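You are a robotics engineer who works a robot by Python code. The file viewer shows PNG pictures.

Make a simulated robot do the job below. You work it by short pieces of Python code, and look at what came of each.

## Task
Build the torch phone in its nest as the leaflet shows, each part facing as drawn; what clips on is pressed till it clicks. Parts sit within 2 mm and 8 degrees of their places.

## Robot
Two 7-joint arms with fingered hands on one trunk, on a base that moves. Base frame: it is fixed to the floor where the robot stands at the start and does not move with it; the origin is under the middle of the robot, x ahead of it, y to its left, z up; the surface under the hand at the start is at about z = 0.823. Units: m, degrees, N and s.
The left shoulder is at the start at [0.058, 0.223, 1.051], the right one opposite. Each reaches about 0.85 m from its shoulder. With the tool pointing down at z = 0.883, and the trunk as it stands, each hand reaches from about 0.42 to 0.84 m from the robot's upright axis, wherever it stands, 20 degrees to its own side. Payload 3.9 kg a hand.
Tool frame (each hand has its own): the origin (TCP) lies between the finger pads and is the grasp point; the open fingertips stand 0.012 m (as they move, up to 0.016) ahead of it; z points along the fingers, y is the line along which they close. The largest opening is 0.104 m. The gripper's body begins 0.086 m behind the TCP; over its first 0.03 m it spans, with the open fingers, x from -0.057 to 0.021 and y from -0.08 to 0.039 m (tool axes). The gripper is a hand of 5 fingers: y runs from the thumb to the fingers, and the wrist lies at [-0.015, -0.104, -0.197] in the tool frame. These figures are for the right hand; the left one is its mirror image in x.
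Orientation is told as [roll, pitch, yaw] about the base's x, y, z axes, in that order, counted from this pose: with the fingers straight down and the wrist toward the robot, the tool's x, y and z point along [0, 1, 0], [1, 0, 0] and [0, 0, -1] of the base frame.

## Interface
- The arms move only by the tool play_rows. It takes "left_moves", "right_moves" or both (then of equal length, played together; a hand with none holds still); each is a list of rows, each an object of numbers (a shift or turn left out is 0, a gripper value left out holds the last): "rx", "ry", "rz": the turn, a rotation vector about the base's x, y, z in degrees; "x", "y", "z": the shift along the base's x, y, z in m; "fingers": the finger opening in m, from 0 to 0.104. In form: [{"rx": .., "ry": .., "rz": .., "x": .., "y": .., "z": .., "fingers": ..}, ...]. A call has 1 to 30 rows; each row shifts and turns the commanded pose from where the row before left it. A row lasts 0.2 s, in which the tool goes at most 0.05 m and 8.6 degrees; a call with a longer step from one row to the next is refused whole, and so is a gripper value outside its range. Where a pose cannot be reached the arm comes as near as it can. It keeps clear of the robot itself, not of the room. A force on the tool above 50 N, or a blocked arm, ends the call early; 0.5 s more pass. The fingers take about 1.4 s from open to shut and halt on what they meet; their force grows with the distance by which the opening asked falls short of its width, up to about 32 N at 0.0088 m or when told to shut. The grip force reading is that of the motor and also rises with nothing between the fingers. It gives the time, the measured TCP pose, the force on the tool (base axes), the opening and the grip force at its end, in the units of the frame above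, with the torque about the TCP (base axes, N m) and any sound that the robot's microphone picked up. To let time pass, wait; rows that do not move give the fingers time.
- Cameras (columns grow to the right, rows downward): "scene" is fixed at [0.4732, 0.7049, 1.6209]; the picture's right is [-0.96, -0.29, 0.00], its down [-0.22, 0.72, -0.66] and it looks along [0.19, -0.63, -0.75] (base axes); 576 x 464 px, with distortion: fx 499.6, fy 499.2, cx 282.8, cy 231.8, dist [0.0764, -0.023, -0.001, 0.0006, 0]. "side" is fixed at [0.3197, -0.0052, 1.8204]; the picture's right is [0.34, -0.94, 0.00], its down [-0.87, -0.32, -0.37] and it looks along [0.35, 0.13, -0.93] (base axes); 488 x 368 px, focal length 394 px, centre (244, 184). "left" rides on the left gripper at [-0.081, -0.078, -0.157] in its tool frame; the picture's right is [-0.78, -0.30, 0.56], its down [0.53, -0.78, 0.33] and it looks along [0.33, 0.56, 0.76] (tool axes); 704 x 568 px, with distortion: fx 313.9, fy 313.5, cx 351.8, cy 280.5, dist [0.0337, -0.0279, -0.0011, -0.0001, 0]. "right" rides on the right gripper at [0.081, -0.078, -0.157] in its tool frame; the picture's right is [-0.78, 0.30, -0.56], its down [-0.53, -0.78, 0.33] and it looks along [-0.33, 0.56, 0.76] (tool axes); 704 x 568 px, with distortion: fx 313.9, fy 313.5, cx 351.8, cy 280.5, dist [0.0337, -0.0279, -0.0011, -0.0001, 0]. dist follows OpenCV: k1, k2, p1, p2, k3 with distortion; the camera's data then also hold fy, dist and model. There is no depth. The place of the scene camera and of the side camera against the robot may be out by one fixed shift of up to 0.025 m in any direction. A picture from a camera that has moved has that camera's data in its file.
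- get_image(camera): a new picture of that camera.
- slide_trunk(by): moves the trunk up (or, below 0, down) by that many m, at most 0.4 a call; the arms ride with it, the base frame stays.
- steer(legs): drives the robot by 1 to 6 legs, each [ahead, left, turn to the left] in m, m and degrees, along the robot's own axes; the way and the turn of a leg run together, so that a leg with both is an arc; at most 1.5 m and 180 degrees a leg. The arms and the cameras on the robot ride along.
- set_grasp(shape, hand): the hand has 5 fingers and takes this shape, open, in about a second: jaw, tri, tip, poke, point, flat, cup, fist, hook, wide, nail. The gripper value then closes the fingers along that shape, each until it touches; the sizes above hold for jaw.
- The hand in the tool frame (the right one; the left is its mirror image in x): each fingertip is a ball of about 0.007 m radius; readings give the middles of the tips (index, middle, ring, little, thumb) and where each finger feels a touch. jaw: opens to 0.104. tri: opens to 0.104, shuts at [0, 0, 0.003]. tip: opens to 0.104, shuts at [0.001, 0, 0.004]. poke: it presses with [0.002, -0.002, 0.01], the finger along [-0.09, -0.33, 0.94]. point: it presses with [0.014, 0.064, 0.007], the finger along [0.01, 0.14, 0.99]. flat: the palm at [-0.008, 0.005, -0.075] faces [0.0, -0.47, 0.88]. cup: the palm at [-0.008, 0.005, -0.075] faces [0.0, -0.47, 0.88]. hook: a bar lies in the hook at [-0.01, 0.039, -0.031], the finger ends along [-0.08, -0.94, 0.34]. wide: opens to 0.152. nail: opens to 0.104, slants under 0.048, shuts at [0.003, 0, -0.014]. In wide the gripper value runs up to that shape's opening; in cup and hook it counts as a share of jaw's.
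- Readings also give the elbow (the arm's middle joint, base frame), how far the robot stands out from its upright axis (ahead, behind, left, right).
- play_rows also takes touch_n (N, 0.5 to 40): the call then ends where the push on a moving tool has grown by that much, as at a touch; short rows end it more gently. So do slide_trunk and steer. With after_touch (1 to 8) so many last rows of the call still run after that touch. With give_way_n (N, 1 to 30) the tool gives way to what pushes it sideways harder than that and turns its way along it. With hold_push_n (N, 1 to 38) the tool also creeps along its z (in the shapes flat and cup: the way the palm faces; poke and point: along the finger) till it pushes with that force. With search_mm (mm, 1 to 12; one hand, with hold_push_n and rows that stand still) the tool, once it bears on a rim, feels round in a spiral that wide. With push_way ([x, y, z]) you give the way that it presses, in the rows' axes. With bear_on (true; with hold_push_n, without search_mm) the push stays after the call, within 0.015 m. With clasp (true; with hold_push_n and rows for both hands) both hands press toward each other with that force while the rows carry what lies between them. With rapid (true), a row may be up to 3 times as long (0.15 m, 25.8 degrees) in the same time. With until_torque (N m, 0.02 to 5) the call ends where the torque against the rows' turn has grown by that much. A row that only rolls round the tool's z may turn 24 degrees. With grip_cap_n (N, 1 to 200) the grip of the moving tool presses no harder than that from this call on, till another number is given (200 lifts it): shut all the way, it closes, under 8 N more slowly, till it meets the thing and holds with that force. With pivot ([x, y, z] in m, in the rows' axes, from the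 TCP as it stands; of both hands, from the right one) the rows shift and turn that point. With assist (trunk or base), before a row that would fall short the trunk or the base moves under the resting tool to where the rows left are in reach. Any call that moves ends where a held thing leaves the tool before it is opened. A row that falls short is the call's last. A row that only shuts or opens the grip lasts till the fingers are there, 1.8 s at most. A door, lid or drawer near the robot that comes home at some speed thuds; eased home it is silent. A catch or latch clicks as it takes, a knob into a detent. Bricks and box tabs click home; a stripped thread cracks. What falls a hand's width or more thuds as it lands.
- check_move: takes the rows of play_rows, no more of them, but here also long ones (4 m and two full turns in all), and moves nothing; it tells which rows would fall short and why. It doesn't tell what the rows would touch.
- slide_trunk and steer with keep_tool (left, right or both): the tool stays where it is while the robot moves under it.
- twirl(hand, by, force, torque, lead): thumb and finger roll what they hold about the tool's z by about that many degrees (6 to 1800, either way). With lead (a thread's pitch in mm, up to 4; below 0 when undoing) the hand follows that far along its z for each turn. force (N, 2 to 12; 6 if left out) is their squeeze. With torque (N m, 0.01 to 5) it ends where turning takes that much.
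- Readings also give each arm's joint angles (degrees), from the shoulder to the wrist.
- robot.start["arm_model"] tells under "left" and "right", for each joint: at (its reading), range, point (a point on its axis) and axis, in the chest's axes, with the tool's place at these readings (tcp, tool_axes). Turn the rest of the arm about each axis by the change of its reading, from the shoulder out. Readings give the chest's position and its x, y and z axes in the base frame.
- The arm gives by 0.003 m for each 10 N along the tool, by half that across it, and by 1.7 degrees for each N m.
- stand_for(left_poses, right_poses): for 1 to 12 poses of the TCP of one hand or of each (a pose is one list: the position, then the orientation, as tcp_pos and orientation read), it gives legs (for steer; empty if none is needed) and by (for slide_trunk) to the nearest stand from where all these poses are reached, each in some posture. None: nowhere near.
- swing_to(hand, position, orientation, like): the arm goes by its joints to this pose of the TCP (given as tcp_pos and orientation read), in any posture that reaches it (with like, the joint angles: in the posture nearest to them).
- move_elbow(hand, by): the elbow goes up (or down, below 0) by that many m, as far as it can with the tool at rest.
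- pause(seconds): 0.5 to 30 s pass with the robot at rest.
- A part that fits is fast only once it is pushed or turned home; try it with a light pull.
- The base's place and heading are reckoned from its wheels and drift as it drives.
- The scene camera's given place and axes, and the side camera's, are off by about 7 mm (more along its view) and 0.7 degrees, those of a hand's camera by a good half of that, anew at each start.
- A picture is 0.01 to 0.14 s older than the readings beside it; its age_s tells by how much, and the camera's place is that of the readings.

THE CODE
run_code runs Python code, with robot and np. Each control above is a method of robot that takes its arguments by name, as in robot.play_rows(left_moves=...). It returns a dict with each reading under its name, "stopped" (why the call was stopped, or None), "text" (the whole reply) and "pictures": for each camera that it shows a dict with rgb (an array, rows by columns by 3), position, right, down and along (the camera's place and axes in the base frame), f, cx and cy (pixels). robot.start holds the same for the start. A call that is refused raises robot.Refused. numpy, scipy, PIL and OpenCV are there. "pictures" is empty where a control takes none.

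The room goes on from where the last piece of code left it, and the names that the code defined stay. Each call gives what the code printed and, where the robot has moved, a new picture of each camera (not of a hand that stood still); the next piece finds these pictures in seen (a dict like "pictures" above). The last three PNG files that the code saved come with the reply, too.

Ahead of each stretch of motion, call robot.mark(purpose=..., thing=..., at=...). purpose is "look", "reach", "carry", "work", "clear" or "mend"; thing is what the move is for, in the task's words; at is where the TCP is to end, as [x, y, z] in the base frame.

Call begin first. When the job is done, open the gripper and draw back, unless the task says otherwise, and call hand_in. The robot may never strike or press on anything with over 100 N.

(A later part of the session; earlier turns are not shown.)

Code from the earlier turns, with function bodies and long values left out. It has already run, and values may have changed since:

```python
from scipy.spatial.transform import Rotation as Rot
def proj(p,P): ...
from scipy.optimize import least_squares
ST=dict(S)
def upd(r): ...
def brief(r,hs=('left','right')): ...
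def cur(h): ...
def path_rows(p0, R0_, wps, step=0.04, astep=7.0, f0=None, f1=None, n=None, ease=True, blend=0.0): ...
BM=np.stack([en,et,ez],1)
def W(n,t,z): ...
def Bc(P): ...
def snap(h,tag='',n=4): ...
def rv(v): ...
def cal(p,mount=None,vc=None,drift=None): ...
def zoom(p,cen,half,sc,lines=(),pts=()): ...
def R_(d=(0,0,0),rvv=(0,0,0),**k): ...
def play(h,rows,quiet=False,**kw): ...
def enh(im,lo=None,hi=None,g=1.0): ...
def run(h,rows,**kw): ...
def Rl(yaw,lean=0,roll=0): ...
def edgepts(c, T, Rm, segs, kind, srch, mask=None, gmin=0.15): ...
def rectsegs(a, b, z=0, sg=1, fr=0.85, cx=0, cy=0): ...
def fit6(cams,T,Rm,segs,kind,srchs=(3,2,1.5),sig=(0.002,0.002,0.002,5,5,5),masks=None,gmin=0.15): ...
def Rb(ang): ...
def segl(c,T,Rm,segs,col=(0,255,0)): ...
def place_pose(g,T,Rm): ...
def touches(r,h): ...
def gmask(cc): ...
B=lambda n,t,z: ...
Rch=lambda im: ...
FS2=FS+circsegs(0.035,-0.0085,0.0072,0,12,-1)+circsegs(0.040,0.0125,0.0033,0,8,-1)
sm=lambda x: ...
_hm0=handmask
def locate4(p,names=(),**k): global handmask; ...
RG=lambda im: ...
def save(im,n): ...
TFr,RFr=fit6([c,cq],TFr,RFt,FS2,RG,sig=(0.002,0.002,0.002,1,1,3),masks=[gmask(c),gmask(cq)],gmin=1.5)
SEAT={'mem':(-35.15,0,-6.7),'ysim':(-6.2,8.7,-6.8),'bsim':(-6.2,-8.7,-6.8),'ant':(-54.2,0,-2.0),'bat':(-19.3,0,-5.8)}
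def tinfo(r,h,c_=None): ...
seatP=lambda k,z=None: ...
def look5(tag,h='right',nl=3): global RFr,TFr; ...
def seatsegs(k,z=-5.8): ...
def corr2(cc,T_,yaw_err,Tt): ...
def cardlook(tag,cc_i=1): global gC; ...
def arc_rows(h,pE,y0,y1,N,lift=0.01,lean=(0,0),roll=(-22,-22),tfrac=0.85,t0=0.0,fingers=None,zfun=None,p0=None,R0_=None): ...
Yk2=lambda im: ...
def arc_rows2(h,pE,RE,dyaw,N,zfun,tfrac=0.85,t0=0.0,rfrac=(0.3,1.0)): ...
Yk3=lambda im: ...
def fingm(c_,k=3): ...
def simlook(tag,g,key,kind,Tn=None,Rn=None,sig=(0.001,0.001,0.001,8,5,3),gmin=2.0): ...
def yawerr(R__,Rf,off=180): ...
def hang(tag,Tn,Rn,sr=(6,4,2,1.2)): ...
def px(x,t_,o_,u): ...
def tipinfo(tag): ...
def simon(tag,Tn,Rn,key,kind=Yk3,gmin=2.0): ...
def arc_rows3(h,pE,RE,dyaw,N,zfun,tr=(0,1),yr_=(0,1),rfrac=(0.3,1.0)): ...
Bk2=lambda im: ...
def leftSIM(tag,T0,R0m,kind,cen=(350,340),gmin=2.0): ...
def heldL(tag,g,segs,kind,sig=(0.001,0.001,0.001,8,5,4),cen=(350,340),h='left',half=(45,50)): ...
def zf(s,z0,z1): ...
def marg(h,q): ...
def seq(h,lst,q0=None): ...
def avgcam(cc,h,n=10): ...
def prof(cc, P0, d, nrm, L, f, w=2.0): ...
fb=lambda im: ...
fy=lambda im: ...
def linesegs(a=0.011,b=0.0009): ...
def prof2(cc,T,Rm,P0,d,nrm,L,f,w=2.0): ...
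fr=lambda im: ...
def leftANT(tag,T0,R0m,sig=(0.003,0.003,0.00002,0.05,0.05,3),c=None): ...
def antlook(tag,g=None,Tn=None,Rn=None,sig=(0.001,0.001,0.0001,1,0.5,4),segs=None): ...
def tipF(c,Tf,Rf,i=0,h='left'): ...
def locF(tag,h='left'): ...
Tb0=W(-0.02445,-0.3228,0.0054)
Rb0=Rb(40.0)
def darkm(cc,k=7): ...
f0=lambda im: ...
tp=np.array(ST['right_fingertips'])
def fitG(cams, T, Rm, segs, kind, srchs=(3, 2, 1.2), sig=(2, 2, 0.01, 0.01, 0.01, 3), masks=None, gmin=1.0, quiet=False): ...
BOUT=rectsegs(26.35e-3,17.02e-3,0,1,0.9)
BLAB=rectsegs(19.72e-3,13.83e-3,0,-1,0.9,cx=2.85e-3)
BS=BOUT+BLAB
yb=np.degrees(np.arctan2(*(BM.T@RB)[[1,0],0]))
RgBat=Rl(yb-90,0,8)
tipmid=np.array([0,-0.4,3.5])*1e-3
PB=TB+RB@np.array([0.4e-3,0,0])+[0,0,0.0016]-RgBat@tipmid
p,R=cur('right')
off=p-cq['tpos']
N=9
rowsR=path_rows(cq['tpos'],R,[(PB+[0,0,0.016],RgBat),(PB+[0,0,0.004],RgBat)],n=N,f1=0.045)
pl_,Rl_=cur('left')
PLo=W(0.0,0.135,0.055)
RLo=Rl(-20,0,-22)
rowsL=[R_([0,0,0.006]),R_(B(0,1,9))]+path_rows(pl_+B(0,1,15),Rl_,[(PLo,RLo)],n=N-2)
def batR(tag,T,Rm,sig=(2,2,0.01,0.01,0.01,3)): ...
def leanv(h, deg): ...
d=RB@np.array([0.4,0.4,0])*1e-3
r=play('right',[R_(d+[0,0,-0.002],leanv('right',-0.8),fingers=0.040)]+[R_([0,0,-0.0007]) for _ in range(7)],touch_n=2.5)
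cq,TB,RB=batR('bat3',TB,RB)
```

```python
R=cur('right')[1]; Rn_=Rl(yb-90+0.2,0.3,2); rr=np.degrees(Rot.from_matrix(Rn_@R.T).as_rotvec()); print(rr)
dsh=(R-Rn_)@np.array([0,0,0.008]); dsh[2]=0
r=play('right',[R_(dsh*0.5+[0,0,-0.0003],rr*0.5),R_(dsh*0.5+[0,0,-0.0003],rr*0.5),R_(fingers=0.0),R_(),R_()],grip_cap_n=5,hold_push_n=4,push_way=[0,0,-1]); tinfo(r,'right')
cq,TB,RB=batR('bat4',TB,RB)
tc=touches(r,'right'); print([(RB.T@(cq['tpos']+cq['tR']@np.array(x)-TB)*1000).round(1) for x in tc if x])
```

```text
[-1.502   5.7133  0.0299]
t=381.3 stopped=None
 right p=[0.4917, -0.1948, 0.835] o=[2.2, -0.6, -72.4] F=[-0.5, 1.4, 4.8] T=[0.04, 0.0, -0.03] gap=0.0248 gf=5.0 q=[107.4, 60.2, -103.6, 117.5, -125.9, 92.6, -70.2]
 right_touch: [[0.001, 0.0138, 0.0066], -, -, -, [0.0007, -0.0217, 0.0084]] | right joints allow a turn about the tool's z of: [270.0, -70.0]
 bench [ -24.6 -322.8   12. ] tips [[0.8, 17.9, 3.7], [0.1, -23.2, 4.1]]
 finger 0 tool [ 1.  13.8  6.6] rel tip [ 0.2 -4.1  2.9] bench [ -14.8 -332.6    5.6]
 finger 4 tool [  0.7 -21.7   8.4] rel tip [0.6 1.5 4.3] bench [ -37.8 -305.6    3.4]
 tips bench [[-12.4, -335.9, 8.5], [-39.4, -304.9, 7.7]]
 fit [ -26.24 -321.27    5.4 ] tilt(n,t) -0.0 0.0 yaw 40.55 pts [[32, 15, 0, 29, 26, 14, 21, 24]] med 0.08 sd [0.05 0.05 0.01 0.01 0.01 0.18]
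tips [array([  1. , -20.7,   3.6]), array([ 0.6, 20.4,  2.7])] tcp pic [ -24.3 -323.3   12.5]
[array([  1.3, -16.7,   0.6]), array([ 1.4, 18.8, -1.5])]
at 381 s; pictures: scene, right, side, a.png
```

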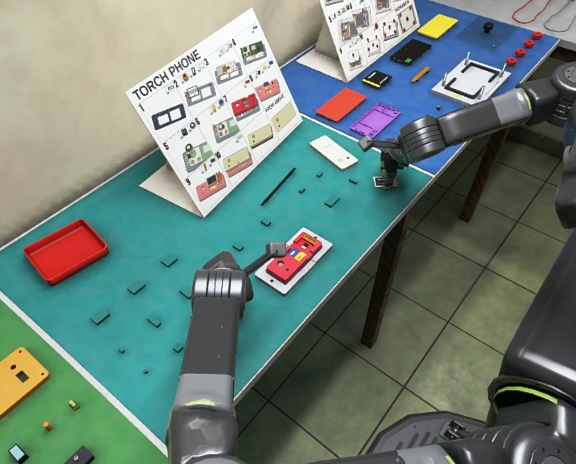

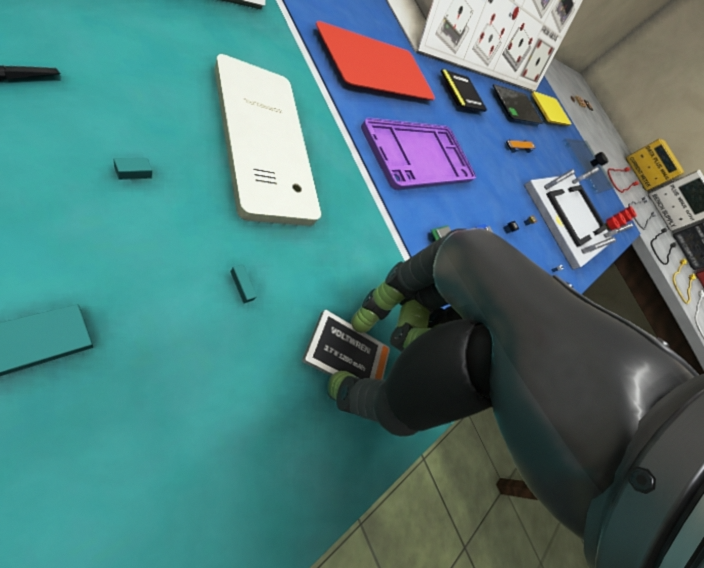

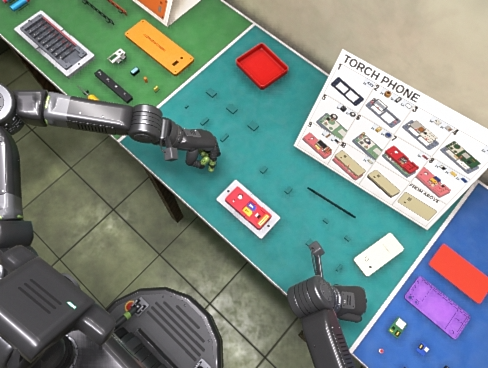

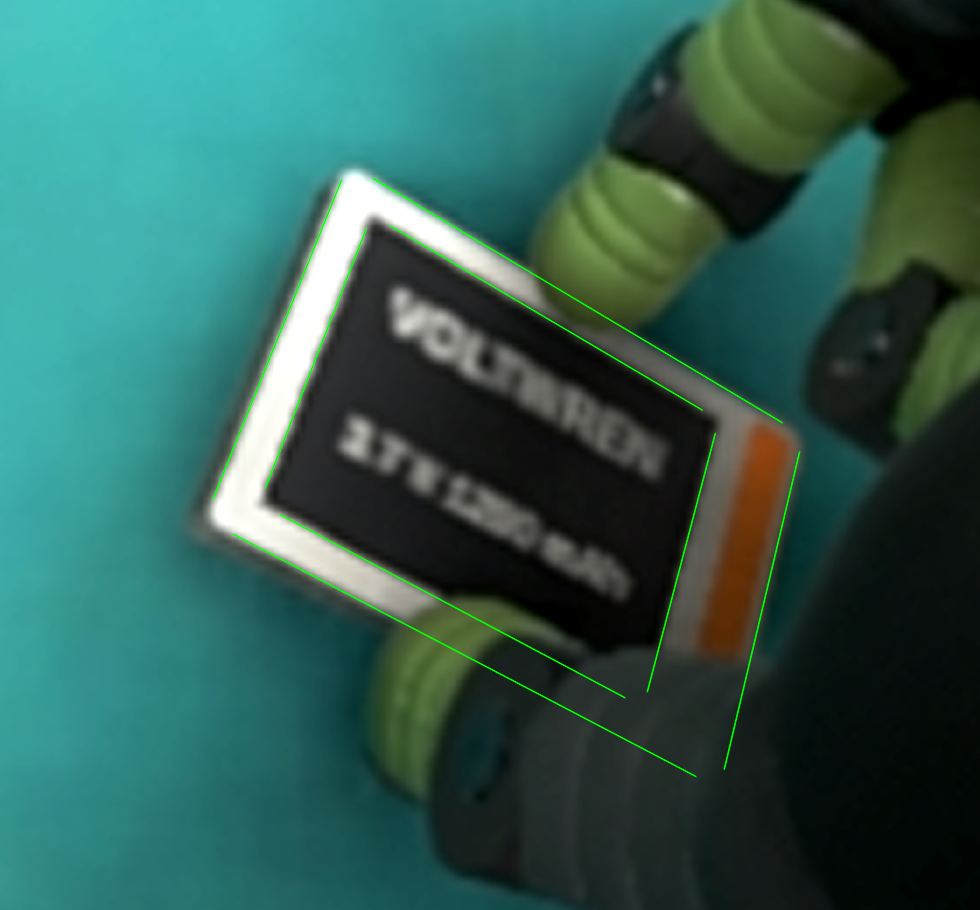

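```python
gT0=(cq['tR'].T@(TB-cq['tpos']),cq['tR'].T@RB); print(gT0[0]*1000)
robot.mark(purpose='carry',thing='battery',at=[float(x) for x in seatP('bat',6.5)])
r=play('right',[R_([0,0,0.002]),R_([0,0,0.0025]),R_([0,0,0.001]),R_(),R_()],grip_cap_n=3.5); tinfo(r,'right')
def batH(tag,g,sig=(1.5,1.5,1.5,5,5,3)):
    cq=cal(snap('right',tag,n=5)); Tn=cq['tpos']+cq['tR']@g[0]; Rn=cq['tR']@g[1]; print('rigid',(Bc(Tn)*1000).round(2))
    T,Rm=fitG([cq],Tn,Rn,BS,Rch,sig=sig,masks=[gmask(cq)|_hm0(cq)],srchs=(4,2,1.2))
    tp=np.array(ST['right_fingertips']); print('in tool',(cq['tR'].T@(T-cq['tpos'])*1000).round(2),'tips',[(Rm.T@(cq['tpos']+cq['tR']@t-T)*1000).round(1) for t in tp[[0,4]]],'tcp pic',(Bc(cq['tpos'])*1000).round(1))
    save(enh(zoom(cq,(345,350),(70,65),7,segl(cq,T,Rm,BS)+segl(cq,Tn,Rn,BOUT,(255,0,0))),g=0.9),'a.png'); return cq,T,Rm
cq,TB2,RB2=batH('bat5',gT0)
```

```text
[-0.4773 -2.8446  7.0169]
t=382.7 stopped=None
 right p=[0.4923, -0.1954, 0.8395] o=[2.2, -0.7, -72.4] F=[-1.4, 0.1, -0.3] T=[0.0, -0.02, -0.02] gap=0.0192 gf=4.0 q=[107.8, 60.3, -103.3, 117.7, -125.6, 93.1, -70.4]
 right_touch: [[-0.0039, 0.0154, 0.0113], -, -, -, [-0.0046, -0.0182, 0.0109]] | right joints allow a turn about the tool's z of: [270.0, -70.0]
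 bench [ -23.9 -323.1   16.5] tips [[1.2, 14.2, 4.0], [0.9, -17.0, 2.9]]
 finger 0 tool [-3.9 15.4 11.3] rel tip [-5.1  1.2  7.3] bench [ -16.5 -337.2    5.2]
 finger 4 tool [ -4.6 -18.2  10.9] rel tip [-5.5 -1.2  8. ] bench [ -38.7 -312.     5.2]
 tips bench [[-13.6, -333.2, 12.7], [-34.0, -309.5, 13.4]]
rigid [ -25.97 -320.93    9.65]
 fit [ -25.93 -321.37    7.64] tilt(n,t) 0.7 0.8 yaw 41.38 pts [[32, 18, 4, 26, 26, 12, 16, 20]] med 0.08 sd [0.06 0.44 0.69 0.57 0.39 0.2 ]
in tool [-0.81 -2.5   9.03] tips [array([  1.4, -16.6,   5.6]), array([ 1.8, 14.6,  5.7])] tcp pic [ -24.  -322.9   16.7]
at 383 s; pictures: scene, right, side, a.png
```

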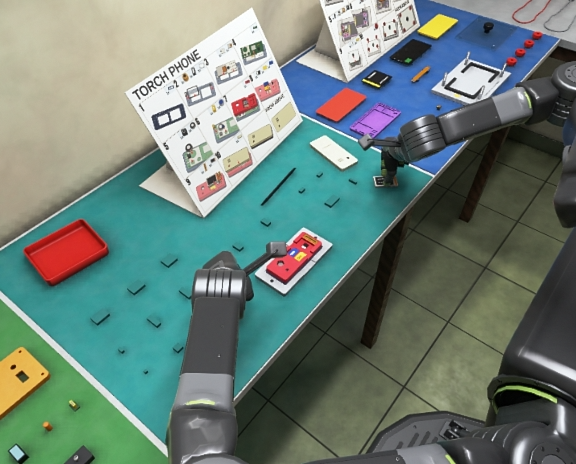

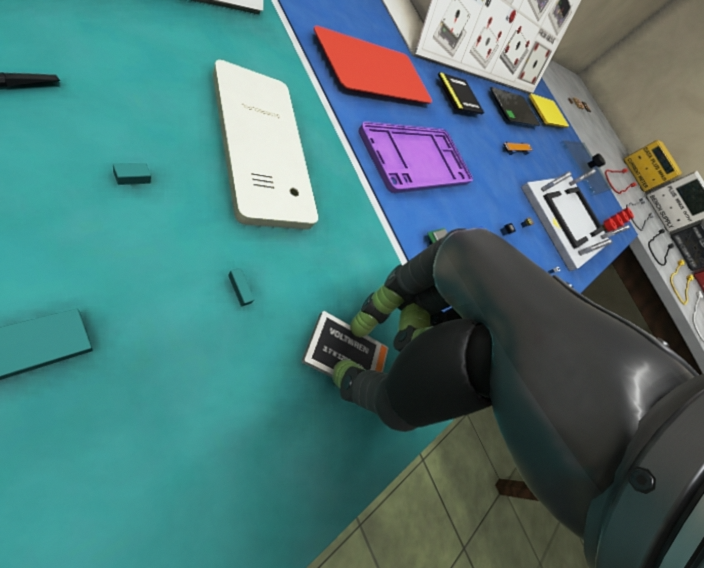

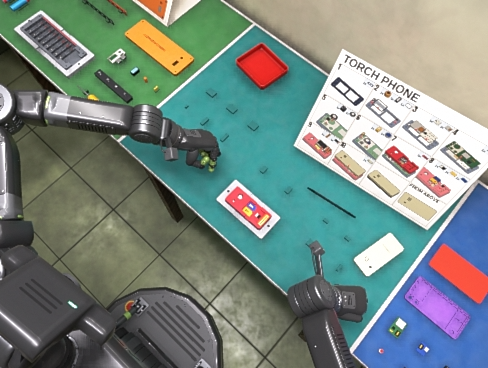

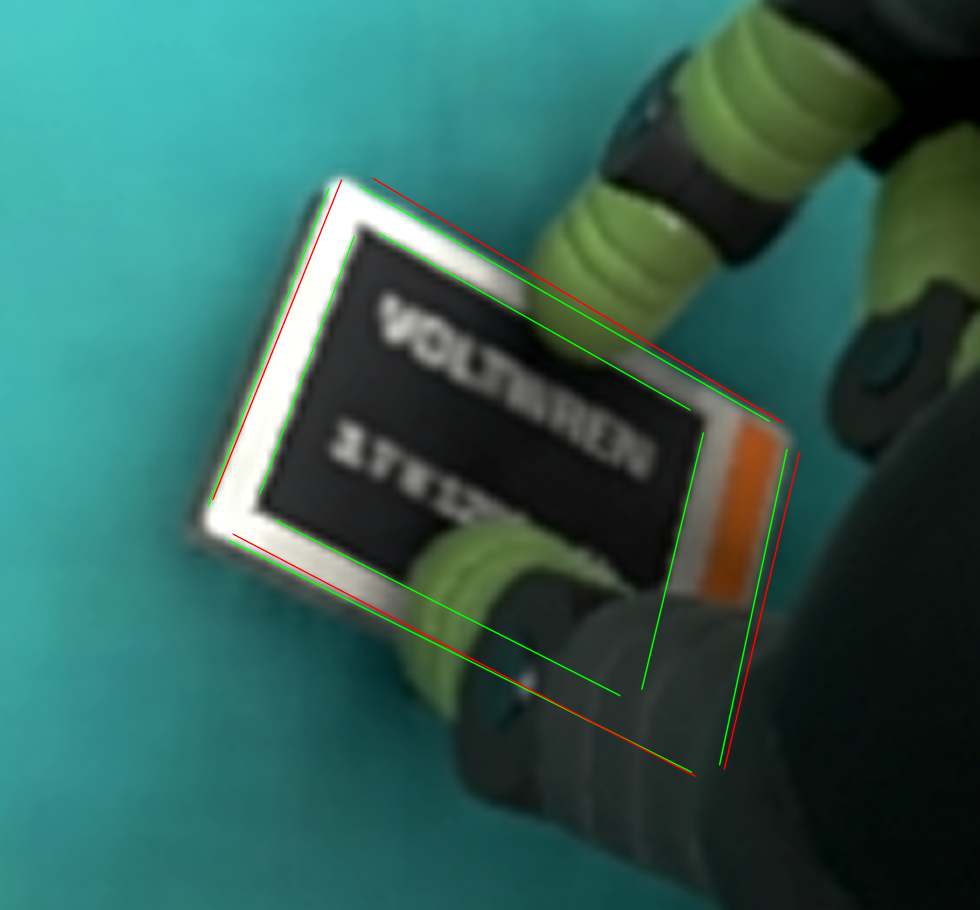

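```python
robot.mark(purpose='mend',thing='battery: set down and grip lower',at=[float(x) for x in cur('right')[0]])
r=play('right',[R_([0,0,-0.0012]),R_([0,0,-0.0009]),R_([0,0,-0.0006])],touch_n=2.0)
r=play('right',[R_(fingers=0.044),R_([0,0,0.003])])
r=upd(robot.set_grasp(shape='nail',hand='right')); brief(r,('right',))
cq,TB,RB=batR('bat6',TB,RB)
```

```text
t=384.1 stopped=stopped in row 3 (right hand): the force on the tool changed by as much as was asked; the commanded pose now lies on the row's line, as far along as the tool got
 right p=[0.4926, -0.1958, 0.8389] o=[2.2, -0.7, -72.4] F=[0.1, -0.2, 0.4] T=[0.03, -0.01, -0.02] gap=0.0188 gf=3.8 q=[107.7, 60.3, -103.3, 117.7, -125.7, 93.1, -70.3]
 right_touch: [[-0.0046, 0.0149, 0.0113], -, -, -, [-0.0028, -0.0179, 0.0109]] | right joints allow a turn about the tool's z of: [270.0, -70.0] | stopped in row 3 (right hand): the force on the tool changed by as much as was asked; the commanded pose now lies on the row's line, as far along as the tool got
 bench [ -23.4 -323.4   15.9] tips [[0.2, 15.0, 3.6], [0.3, -17.8, 3.3]]
t=385.5 stopped=None
 right p=[0.4916, -0.194, 0.8417] o=[2.2, -0.7, -72.4] F=[0.0, 0.2, 0.2] T=[-0.03, -0.01, -0.03] gap=0.0451 gf=0.0 q=[107.9, 60.2, -103.1, 117.7, -125.4, 93.4, -70.5]
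 right joints allow a turn about the tool's z of: [270.0, -70.0]
 bench [ -25.  -322.1   18.7] tips [[-0.4, 29.3, 4.1], [-0.3, -30.6, 3.0]]
t=386.4 stopped=None
 right p=[0.4916, -0.194, 0.8415] o=[2.2, -0.7, -72.4] F=[0.1, 0.4, 0.9] T=[0.02, -0.04, 0.01] gap=0.0994 gf=0.1 q=[107.9, 60.2, -103.1, 117.7, -125.4, 93.4, -70.5]
 fit [ -26.33 -323.14    5.4 ] tilt(n,t) -0.0 0.0 yaw 41.39 pts [[31, 38, 8, 44, 25, 35, 24, 33]] med 0.09 sd [0.04 0.04 0.01 0.01 0.01 0.15]
tips [array([  0.7, -58.5,  12.3]), array([ 3.3, 58.2, 10.7])] tcp pic [ -24.4 -322.7   18.8]
at 386 s; pictures: scene, right, side, a.png
```

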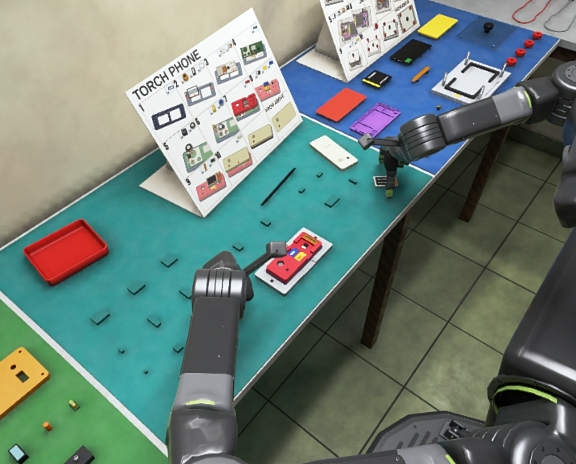

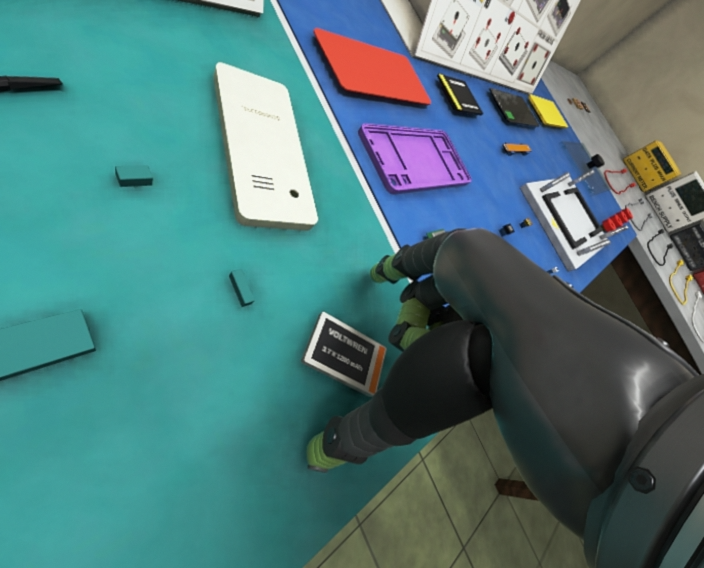

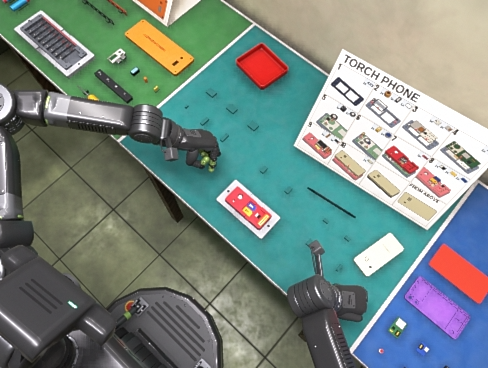

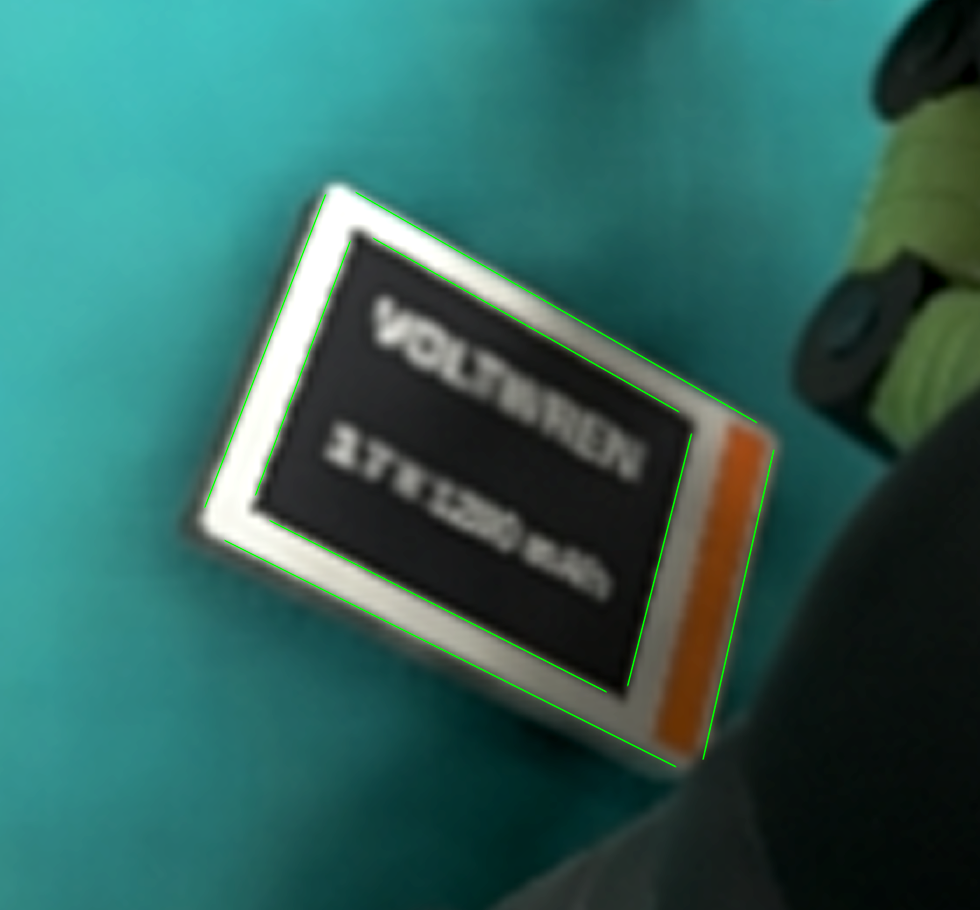

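```python
yb=41.2; RgBat=Rl(yb-90,0.5,22); tipmid=np.array([2.0,-1.0,-14.3])*1e-3
PB=TB+RB@np.array([0.4e-3,0,0])+[0,0,0.0022]-RgBat@tipmid; print(Bc(PB)*1000)
p,R=cq['tpos'],cur('right')[1]
P1=PB.copy(); P1[2]=p[2]-0.005
rows=path_rows(p,R,[(P1,RgBat)],n=5,f1=0.041)+[R_([0,0,z]) for z in np.array([0.25,0.35,0.28,0.12])*(PB[2]+0.005-P1[2])]
robot.mark(purpose='reach',thing='battery',at=[float(x) for x in PB])
r=run('right',rows); tinfo(r,'right')
cq,TB,RB=batR('bat7',TB,RB)
```

```text
[ -22.6546 -321.4172   -6.3974]
t=388.5 stopped=None
 right p=[0.4954, -0.1941, 0.8212] o=[22.0, -0.3, -71.2] F=[-1.2, 0.3, -0.2] T=[0.0, -0.02, -0.01] gap=0.0411 gf=0.0 q=[100.6, 72.4, -102.4, 125.4, -139.5, 74.1, -59.8]
 right joints allow a turn about the tool's z of: [270.0, -60.0]
 bench [ -21.5 -320.7   -1.8] tips [[1.0, 27.8, -14.3], [1.3, -28.5, -14.8]]
 tips bench [[-6.5, -344.5, 12.0], [-43.6, -302.1, 12.3]]
 fit [ -25.3  -321.37    5.4 ] tilt(n,t) -0.0 0.0 yaw 41.49 pts [[33, 22, 0, 40, 26, 30, 0, 36]] med 0.10 sd [0.05 0.05 0.01 0.01 0.01 0.18]
tips [array([ -1.5, -30. ,   6.7]), array([-1.2, 26.3,  6.9])] tcp pic [ -21.5 -321.1   -1.7]
at 389 s; pictures: scene, right, side, a.png
```

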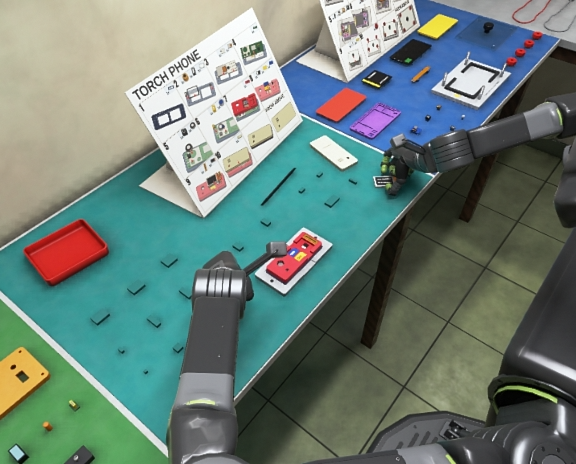

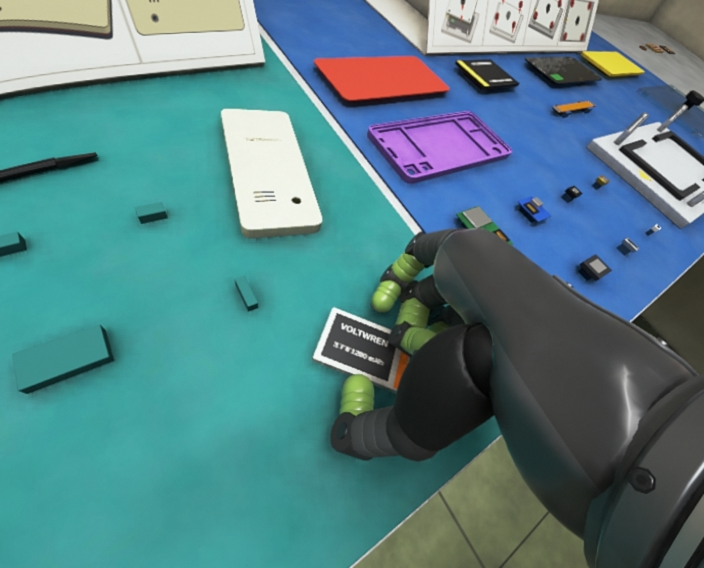

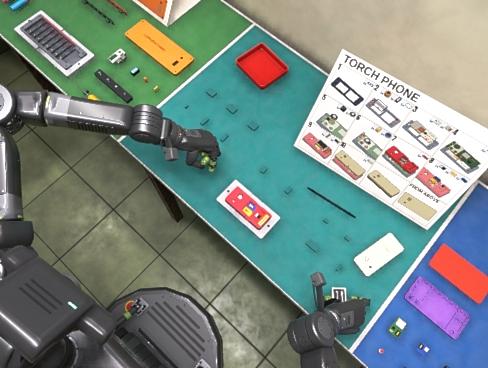

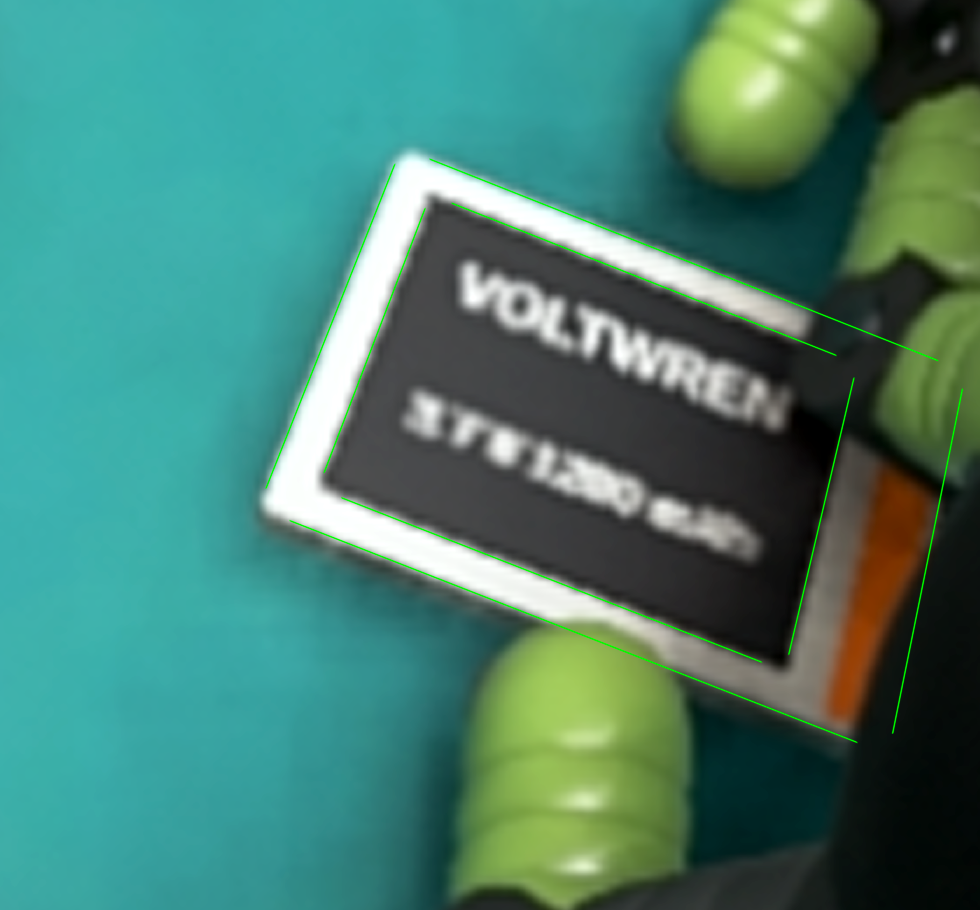

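```python
d=RB@np.array([0.8,1.1,0])*1e-3
r=play('right',[R_(d+[0,0,-0.002],leanv('right',0.8))]+[R_([0,0,-0.0007]) for _ in range(8)],touch_n=3); tinfo(r,'right')
cq,TB,RB=batR('bat8',TB,RB)
tc=touches(r,'right'); print([(RB.T@(cq['tpos']+cq['tR']@np.array(x)-TB)*1000).round(1) for x in tc if x])
```

```text
t=390.6 stopped=stopped in row 8 (right hand): the force on the tool changed by as much as was asked; the commanded pose now lies on the row's line, as far along as the tool got
 right p=[0.4948, -0.1953, 0.8176] o=[21.9, 0.2, -71.2] F=[0.3, 0.1, 0.9] T=[-0.04, -0.01, 0.02] gap=0.041 gf=0.1 q=[100.1, 72.2, -102.4, 125.1, -139.3, 73.7, -59.6]
 right_touch: [[-0.0024, 0.0227, -0.0083], -, -, -, -] | right joints allow a turn about the tool's z of: [270.0, -60.0] | stopped in row 8 (right hand): the force on the tool changed by as much as was asked; the commanded pose now lies on the row's line, as far along as the tool got
 bench [ -21.6 -322.1   -5.4] tips [[1.1, 26.7, -14.0], [1.7, -27.6, -14.8]]
 finger 0 tool [-2.4 22.7 -8.3] rel tip [-3.5 -4.   5.7] bench [ -10.6 -342.7    1.3]
 tips bench [[-7.1, -344.9, 7.9], [-42.7, -304.0, 9.1]]
 fit [ -25.92 -322.75    5.4 ] tilt(n,t) -0.0 0.0 yaw 41.53 pts [[33, 24, 0, 39, 27, 35, 0, 35]] med 0.08 sd [0.05 0.04 0.01 0.01 0.01 0.18]
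tips [array([ -0.9, -28.3,   2.3]), array([-0.4, 26. ,  3.5])] tcp pic [ -22.3 -321.7   -5.6]
[array([ -2. , -24.3,  -4.2])]
at 391 s; pictures: scene, right, side, a.png
```

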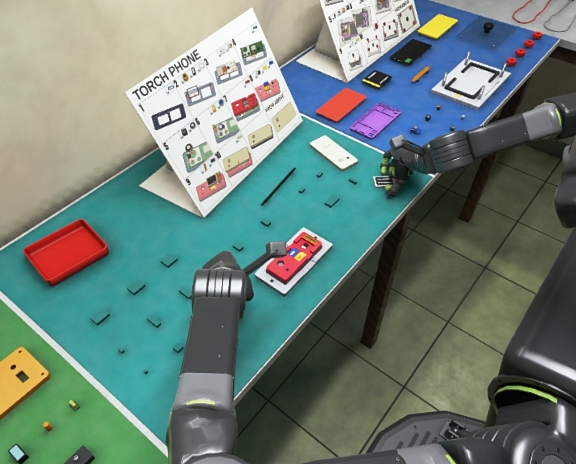

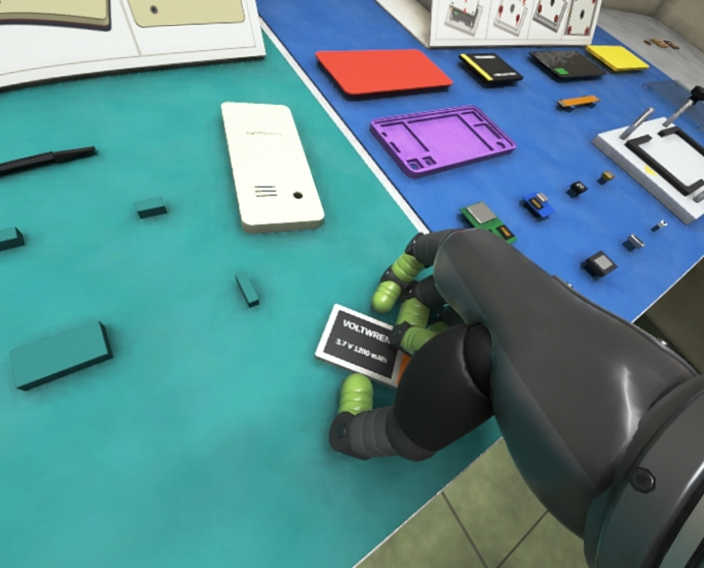

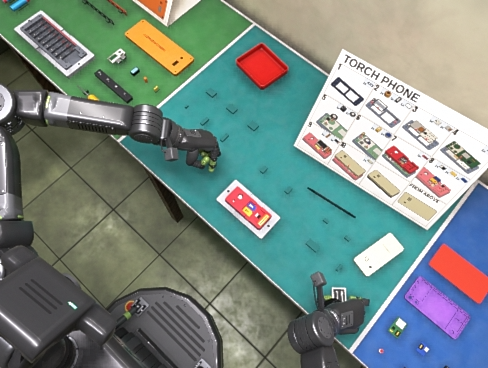

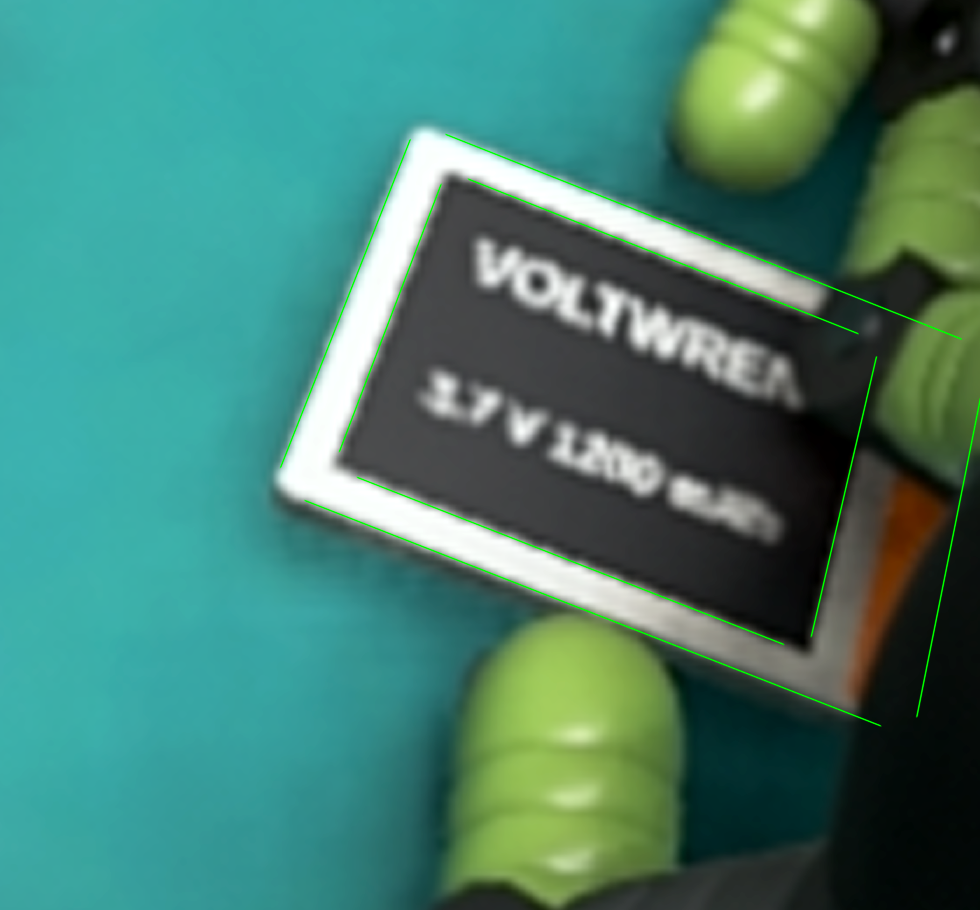

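```python
r=play('right',[R_(),R_(fingers=0.0),R_(),R_()],grip_cap_n=5,hold_push_n=4,push_way=[0,0,-1]); tinfo(r,'right')
TB=TB+[0,0,0.0008]
cq,TB,RB=batR('bat9',TB,RB)
tc=touches(r,'right'); print([(RB.T@(cq['tpos']+cq['tR']@np.array(x)-TB)*1000).round(1) for x in tc if x])
gT0=(cq['tR'].T@(TB-cq['tpos']),cq['tR'].T@RB); print(gT0[0]*1000)
if 0.024<r['right_finger_gap']<0.036:
    robot.mark(purpose='carry',thing='battery',at=[float(x) for x in seatP('bat',-11)])
    r=play('right',[R_([0,0,0.002]),R_([0,0,0.003]),R_([0,0,0.002]),R_(),R_()]); tinfo(r,'right')
    cq,TB2,RB2=batH('bat10',gT0)
```

```text
t=392.5 stopped=None
 right p=[0.4953, -0.1937, 0.8167] o=[22.0, 0.3, -71.3] F=[-3.9, 1.7, 5.3] T=[0.0, 0.03, -0.03] gap=0.0291 gf=5.1 q=[99.9, 72.1, -102.3, 125.0, -139.4, 73.5, -59.5]
 right_touch: [[0.0, 0.0154, -0.0102], -, -, -, [0.0006, -0.0188, -0.0093]] | right joints allow a turn about the tool's z of: [270.0, -60.0]
 bench [ -21.7 -320.4   -6.3] tips [[2.8, 21.3, -14.3], [3.1, -22.8, -14.8]]
 finger 0 tool [  0.   15.4 -10.2] rel tip [-2.8 -5.9  4.1] bench [ -14.4 -334.6    3.1]
 finger 4 tool [  0.6 -18.8  -9.3] rel tip [-2.5  4.   5.5] bench [ -36.3 -308.2    2.6]
 tips bench [[-9.7, -338.3, 7.9], [-38.7, -305.1, 8.7]]
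 fit [ -26.01 -322.01    6.2 ] tilt(n,t) -0.0 0.0 yaw 41.56 pts [[33, 18, 0, 24, 27, 18, 0, 29]] med 0.11 sd [0.05 0.05 0.01 0.01 0.01 0.2 ]
tips [array([  0.5, -22.5,   1.6]), array([ 0.9, 21.6,  2.4])] tcp pic [ -22.7 -320.6   -6.4]
[array([ -0.5, -16.6,  -3.2]), array([ 0.6, 17.6, -3.6])]
[  1.5393  -1.2276 -12.9259]
t=393.6 stopped=None
 right p=[0.4959, -0.1939, 0.8228] o=[22.0, 0.3, -71.3] F=[-0.4, 0.2, -0.6] T=[0.02, -0.01, 0.04] gap=0.0288 gf=2.8 q=[100.5, 72.3, -101.8, 125.2, -138.6, 74.0, -60.2]
 right_touch: [[0.0003, 0.0156, -0.0102], -, -, -, [-0.0006, -0.0181, -0.0094]] | right joints allow a turn about the tool's z of: [270.0, -60.0]
 bench [ -21.1 -320.4   -0.2] tips [[1.6, 20.3, -12.9], [1.8, -23.6, -14.8]]
 finger 0 tool [  0.3  15.6 -10.2] rel tip [-1.3 -4.7  2.7] bench [ -13.5 -334.5    9.3]
 finger 4 tool [ -0.6 -18.1  -9.4] rel tip [-2.4  5.5  5.4] bench [ -36.1 -309.5    8.4]
 tips bench [[-10.2, -337.9, 12.3], [-39.5, -305.2, 14.3]]
rigid [ -24.91 -322.44   12.13]
 fit [ -25.13 -322.75   11.71] tilt(n,t) 0.5 2.5 yaw 42.11 pts [[33, 18, 0, 23, 26, 19, 0, 29]] med 0.09 sd [0.35 0.44 1.28 0.91 0.83 0.31]
in tool [  1.03  -1.13 -12.67] tips [array([  0.1, -21.4,   1.1]), array([ 0.2, 22.5,  1.6])] tcp pic [ -21.6 -321.1   -0.4]
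at 394 s; pictures: scene, right, side, a.png
```

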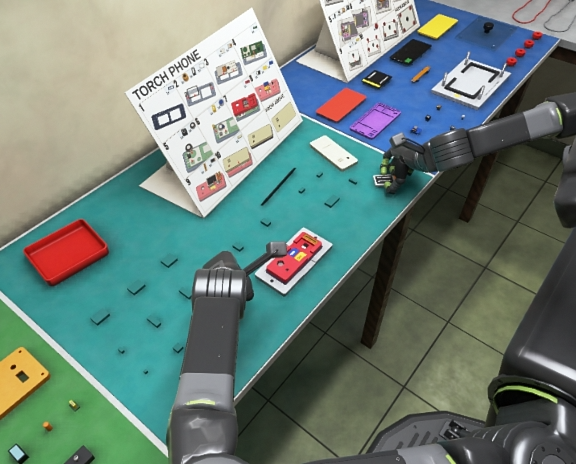

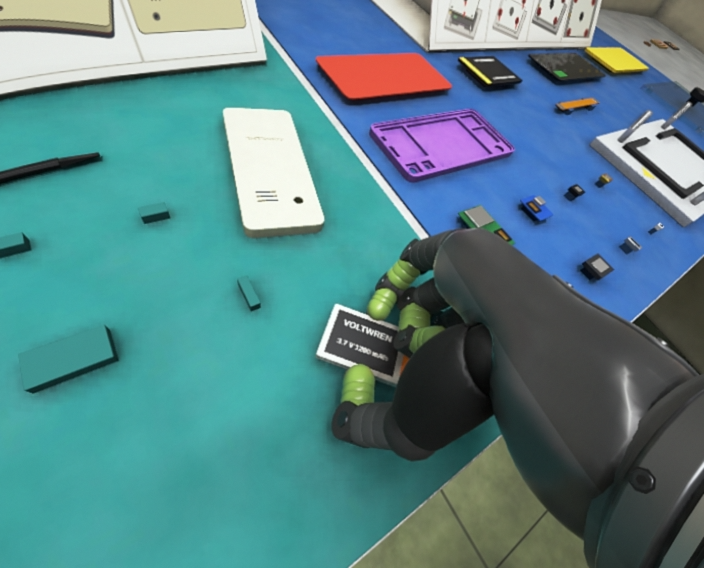

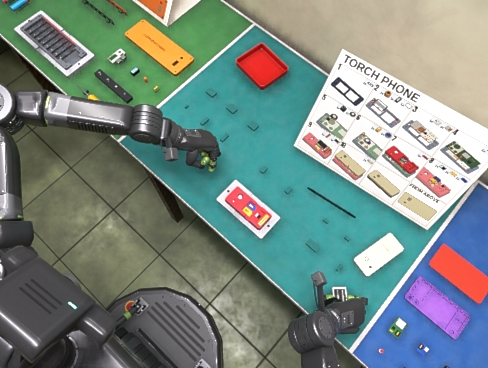

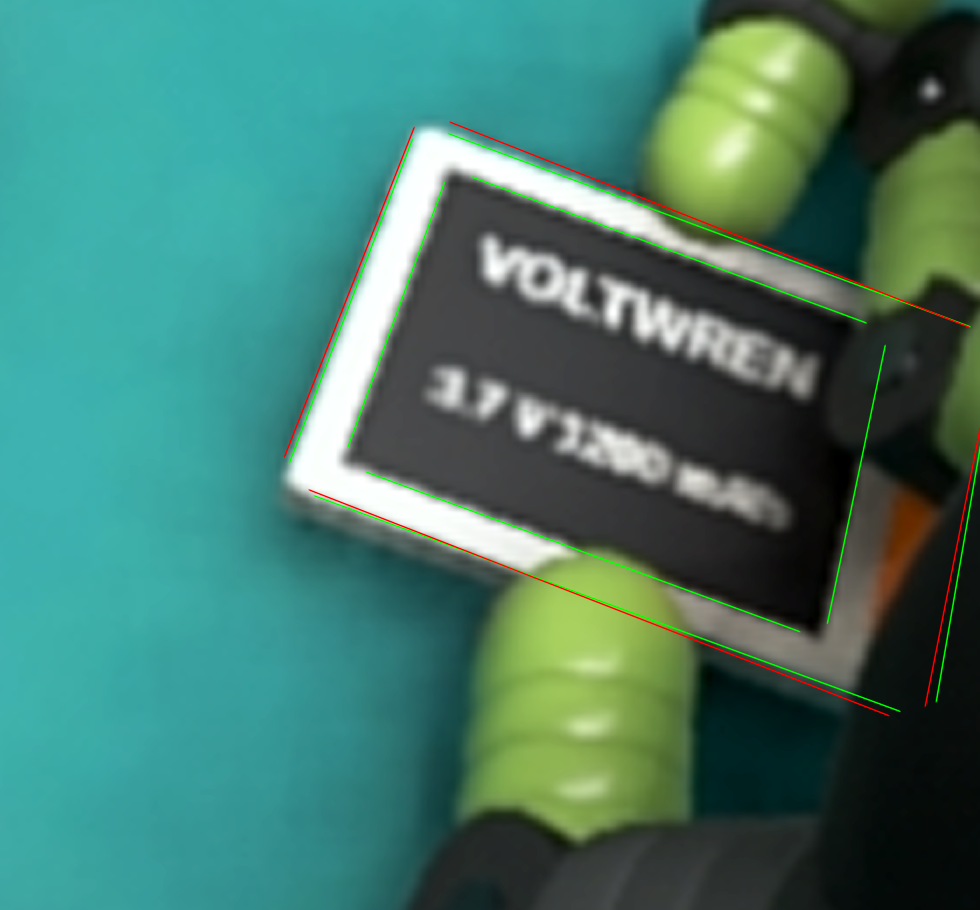

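```python
gT=(cq['tR'].T@(TB2-cq['tpos']),cq['tR'].T@RB2)
c,Tf,Rf=locF('pre_bat') if False else (None,None,None)
pl_=snap('left','pre_bat',n=4); c=locate4(pl_,['scrL']); Tf,Rf=fitG([c],TFr,RFr,FS2,RG,sig=(1,1,0.01,0.01,0.01,1),masks=[gmask(c)|_hm0(c)],gmin=1.5)
SEAT['bat']=(-19.3,0,-5.8)
Tt=seatP('bat',12.5); pE,RE=place_pose(gT,Tt,RFr); dy=Rot.from_matrix(RE@cur('right')[1].T).as_rotvec(degrees=True); print(Bc(pE)*1000,dy)
rows=arc_rows3('right',pE,RE,dy[2],15,lambda s,z0,z1:z0+(z1-z0)*(0.5*sm(np.clip(s/0.2,0,1))+0.5*sm(np.clip((s-0.3)/0.3,0,1))),tr=(0.05,1),yr_=(0.05,0.95))
p,R=cur('right')
for x in rows:
    p=p+[x['x'],x['y'],x['z']]; print((Bc(p)*1000).round(0),end=' ')
r=run('right',rows); tinfo(r,'right')
def batlook(tag,g=None,Tn=None,Rn=None,sig=(1.5,1.5,1.5,4,4,3),segs=None):
    c=locate4(snap('left',tag,n=5),['scrL']); cq=locate4(snap('right',tag+'r',n=5),['scrL'])
    Tf,Rf=fitG([c,cq],TFr,RFr,FS2,RG,sig=(1,1,0.2,0.1,0.1,1),masks=[gmask(c)|_hm0(c),gmask(cq)|_hm0(cq)],gmin=1.5)
    if g is not None: Tn=cq['tpos']+cq['tR']@g[0]; Rn=cq['tR']@g[1]
    T_,R__=fitG([c,cq],Tn,Rn,segs or BS,lambda im: im[...,2],sig=sig,masks=[gmask(c)|_hm0(c),gmask(cq)|_hm0(cq)],srchs=(3,2,1.2))
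    tp=np.array(ST['right_fingertips'])
    print('prior',(Rf.T@(Tn-Tf)*1000).round(2),'fit',(Rf.T@(T_-Tf)*1000).round(2),'yawerr',round(yawerr(R__,Rf,0),2),'corner z',[round(float((Rf.T@(T_+R__@np.array([x,y,0])*1e-3-Tf))[2]*1000),1) for x,y in ((26,-17),(26,17),(-26,17),(-26,-17))],'tips',[(Rf.T@(cq['tpos']+cq['tR']@t-Tf)*1000).round(1).tolist() for t in tp[[0,4]]])
    save(np.hstack([enh(zoom(x,proj(x,T_),(hw,hw),440/hw,segl(x,T_,R__,BS)+segl(x,Tf,Rf,seatsegs('bat',0),(0,255,255))),g=0.8)[:880,:880] for x,hw in ((c,48),(cq,72))]),'a.png')
    return c,cq,Tf,Rf,T_,R__
c,cq,Tf,Rf,T_,R__=batlook('bat11',gT)
```

```text
locate3 ['scrL'] 270 [-0.15 -0.38 -0.39 -0.07  0.06 -0.03] sd [0.11 0.1  0.31] lm res [-0.3  0.2] tcp [ -0.94 137.31  56.37]
 fit [-5.18 -1.13 23.8 ] tilt(n,t) 0.0 0.4 yaw 89.95 pts [[36, 56, 20, 35, 18, 50, 2, 2, 2, 2, 2, 2, 2, 2, 2, 2, 2, 2, 2, 2, 2, 2, 2, 2, 2, 2]] med 0.05 sd [0.04 0.06 0.01 0.01 0.01 0.06]
[ -3.2666 -16.1757  24.2957] [-0.2081 -2.3274 47.6079]
max step 3.9 0.03
[ -21. -320.    1.] [ -21. -313.    5.] [ -20. -295.   11.] [ -18. -274.   12.] [ -17. -249.   12.] [ -15. -222.   15.] [ -14. -193.   19.] [ -12. -163.   23.] [ -10. -134.   24.] [  -9. -106.   24.] [ -7. -79.  24.] [ -6. -55.  24.] [ -4. -35.  24.] [ -4. -22.  24.] [ -3. -16.  24.] t=397.9 stopped=None
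 right p=[0.626, 0.0815, 0.8467] o=[23.6, -1.4, -23.7] F=[0.3, 0.3, 0.1] T=[-0.02, -0.02, -0.01] gap=0.0287 gf=3.0 q=[101.0, 36.1, -97.7, 115.0, -132.1, 60.3, -78.1]
 right_touch: [[0.0006, 0.0159, -0.0094], -, -, -, [-0.0002, -0.0178, -0.0098]] | right joints allow a turn about the tool's z of: [300.0, -50.0]
 bench [ -6.3 -16.1  23.7] tips [[1.6, 20.3, -12.9], [1.8, -23.6, -14.8]]
 finger 0 tool [ 0.6 15.9 -9.4] rel tip [-1.  -4.4  3.5] bench [  9.3 -19.7  32.9]
 finger 4 tool [ -0.2 -17.8  -9.8] rel tip [-2.   5.8  5. ] bench [-24.4 -19.9  32.2]
 tips bench [[13.6, -20.3, 36.7], [-30.3, -19.9, 37.4]]
locate3 ['scrL'] 182 [-0.66 -0.34  0.29 -0.07  0.08 -0.03] sd [0.13 0.11 0.32] lm res [-0.3  0.3] tcp [ -0.85 138.22  56.33]
locate3 ['scrL'] 184 [ 1.57 -0.44  0.08 -0.01  0.03  0.04] sd [0.11 0.09 0.24] lm res [0.1 0.1] tcp [ -5.   -16.14  23.88]
 fit [-5.06 -1.19 23.75] tilt(n,t) -0.0 0.4 yaw 90.06 pts [[36, 56, 6, 9, 0, 50, 2, 2, 2, 2, 2, 2, 2, 2, 2, 2, 2, 2, 2, 2, 2, 2, 2, 2, 2, 2], [42, 78, 0, 0, 1, 66, 2, 2, 2, 3, 2, 2, 2, 2, 2, 2, 2, 2, 2, 2, 2, 2, 2, 2, 2, 2]] med 0.05 sd [0.05 0.04 0.09 0.07 0.08 0.07]
 fit [ -5.92 -20.24  34.68] tilt(n,t) -0.2 -0.4 yaw 89.52 pts [[28, 20, 13, 20, 23, 16, 23, 20], [33, 18, 0, 23, 26, 19, 0, 29]] med 0.11 sd [0.06 0.05 0.09 0.18 0.27 0.16]
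prior [-19.04   1.54  12.11] fit [-19.06   0.96  10.92] yawerr -0.54 corner z [11.1, 10.6, 10.8, 11.3] tips [[-19.1, -19.9, 13.2], [-18.7, 24.1, 13.7]]
at 398 s; pictures: scene, right, side, a.png
```

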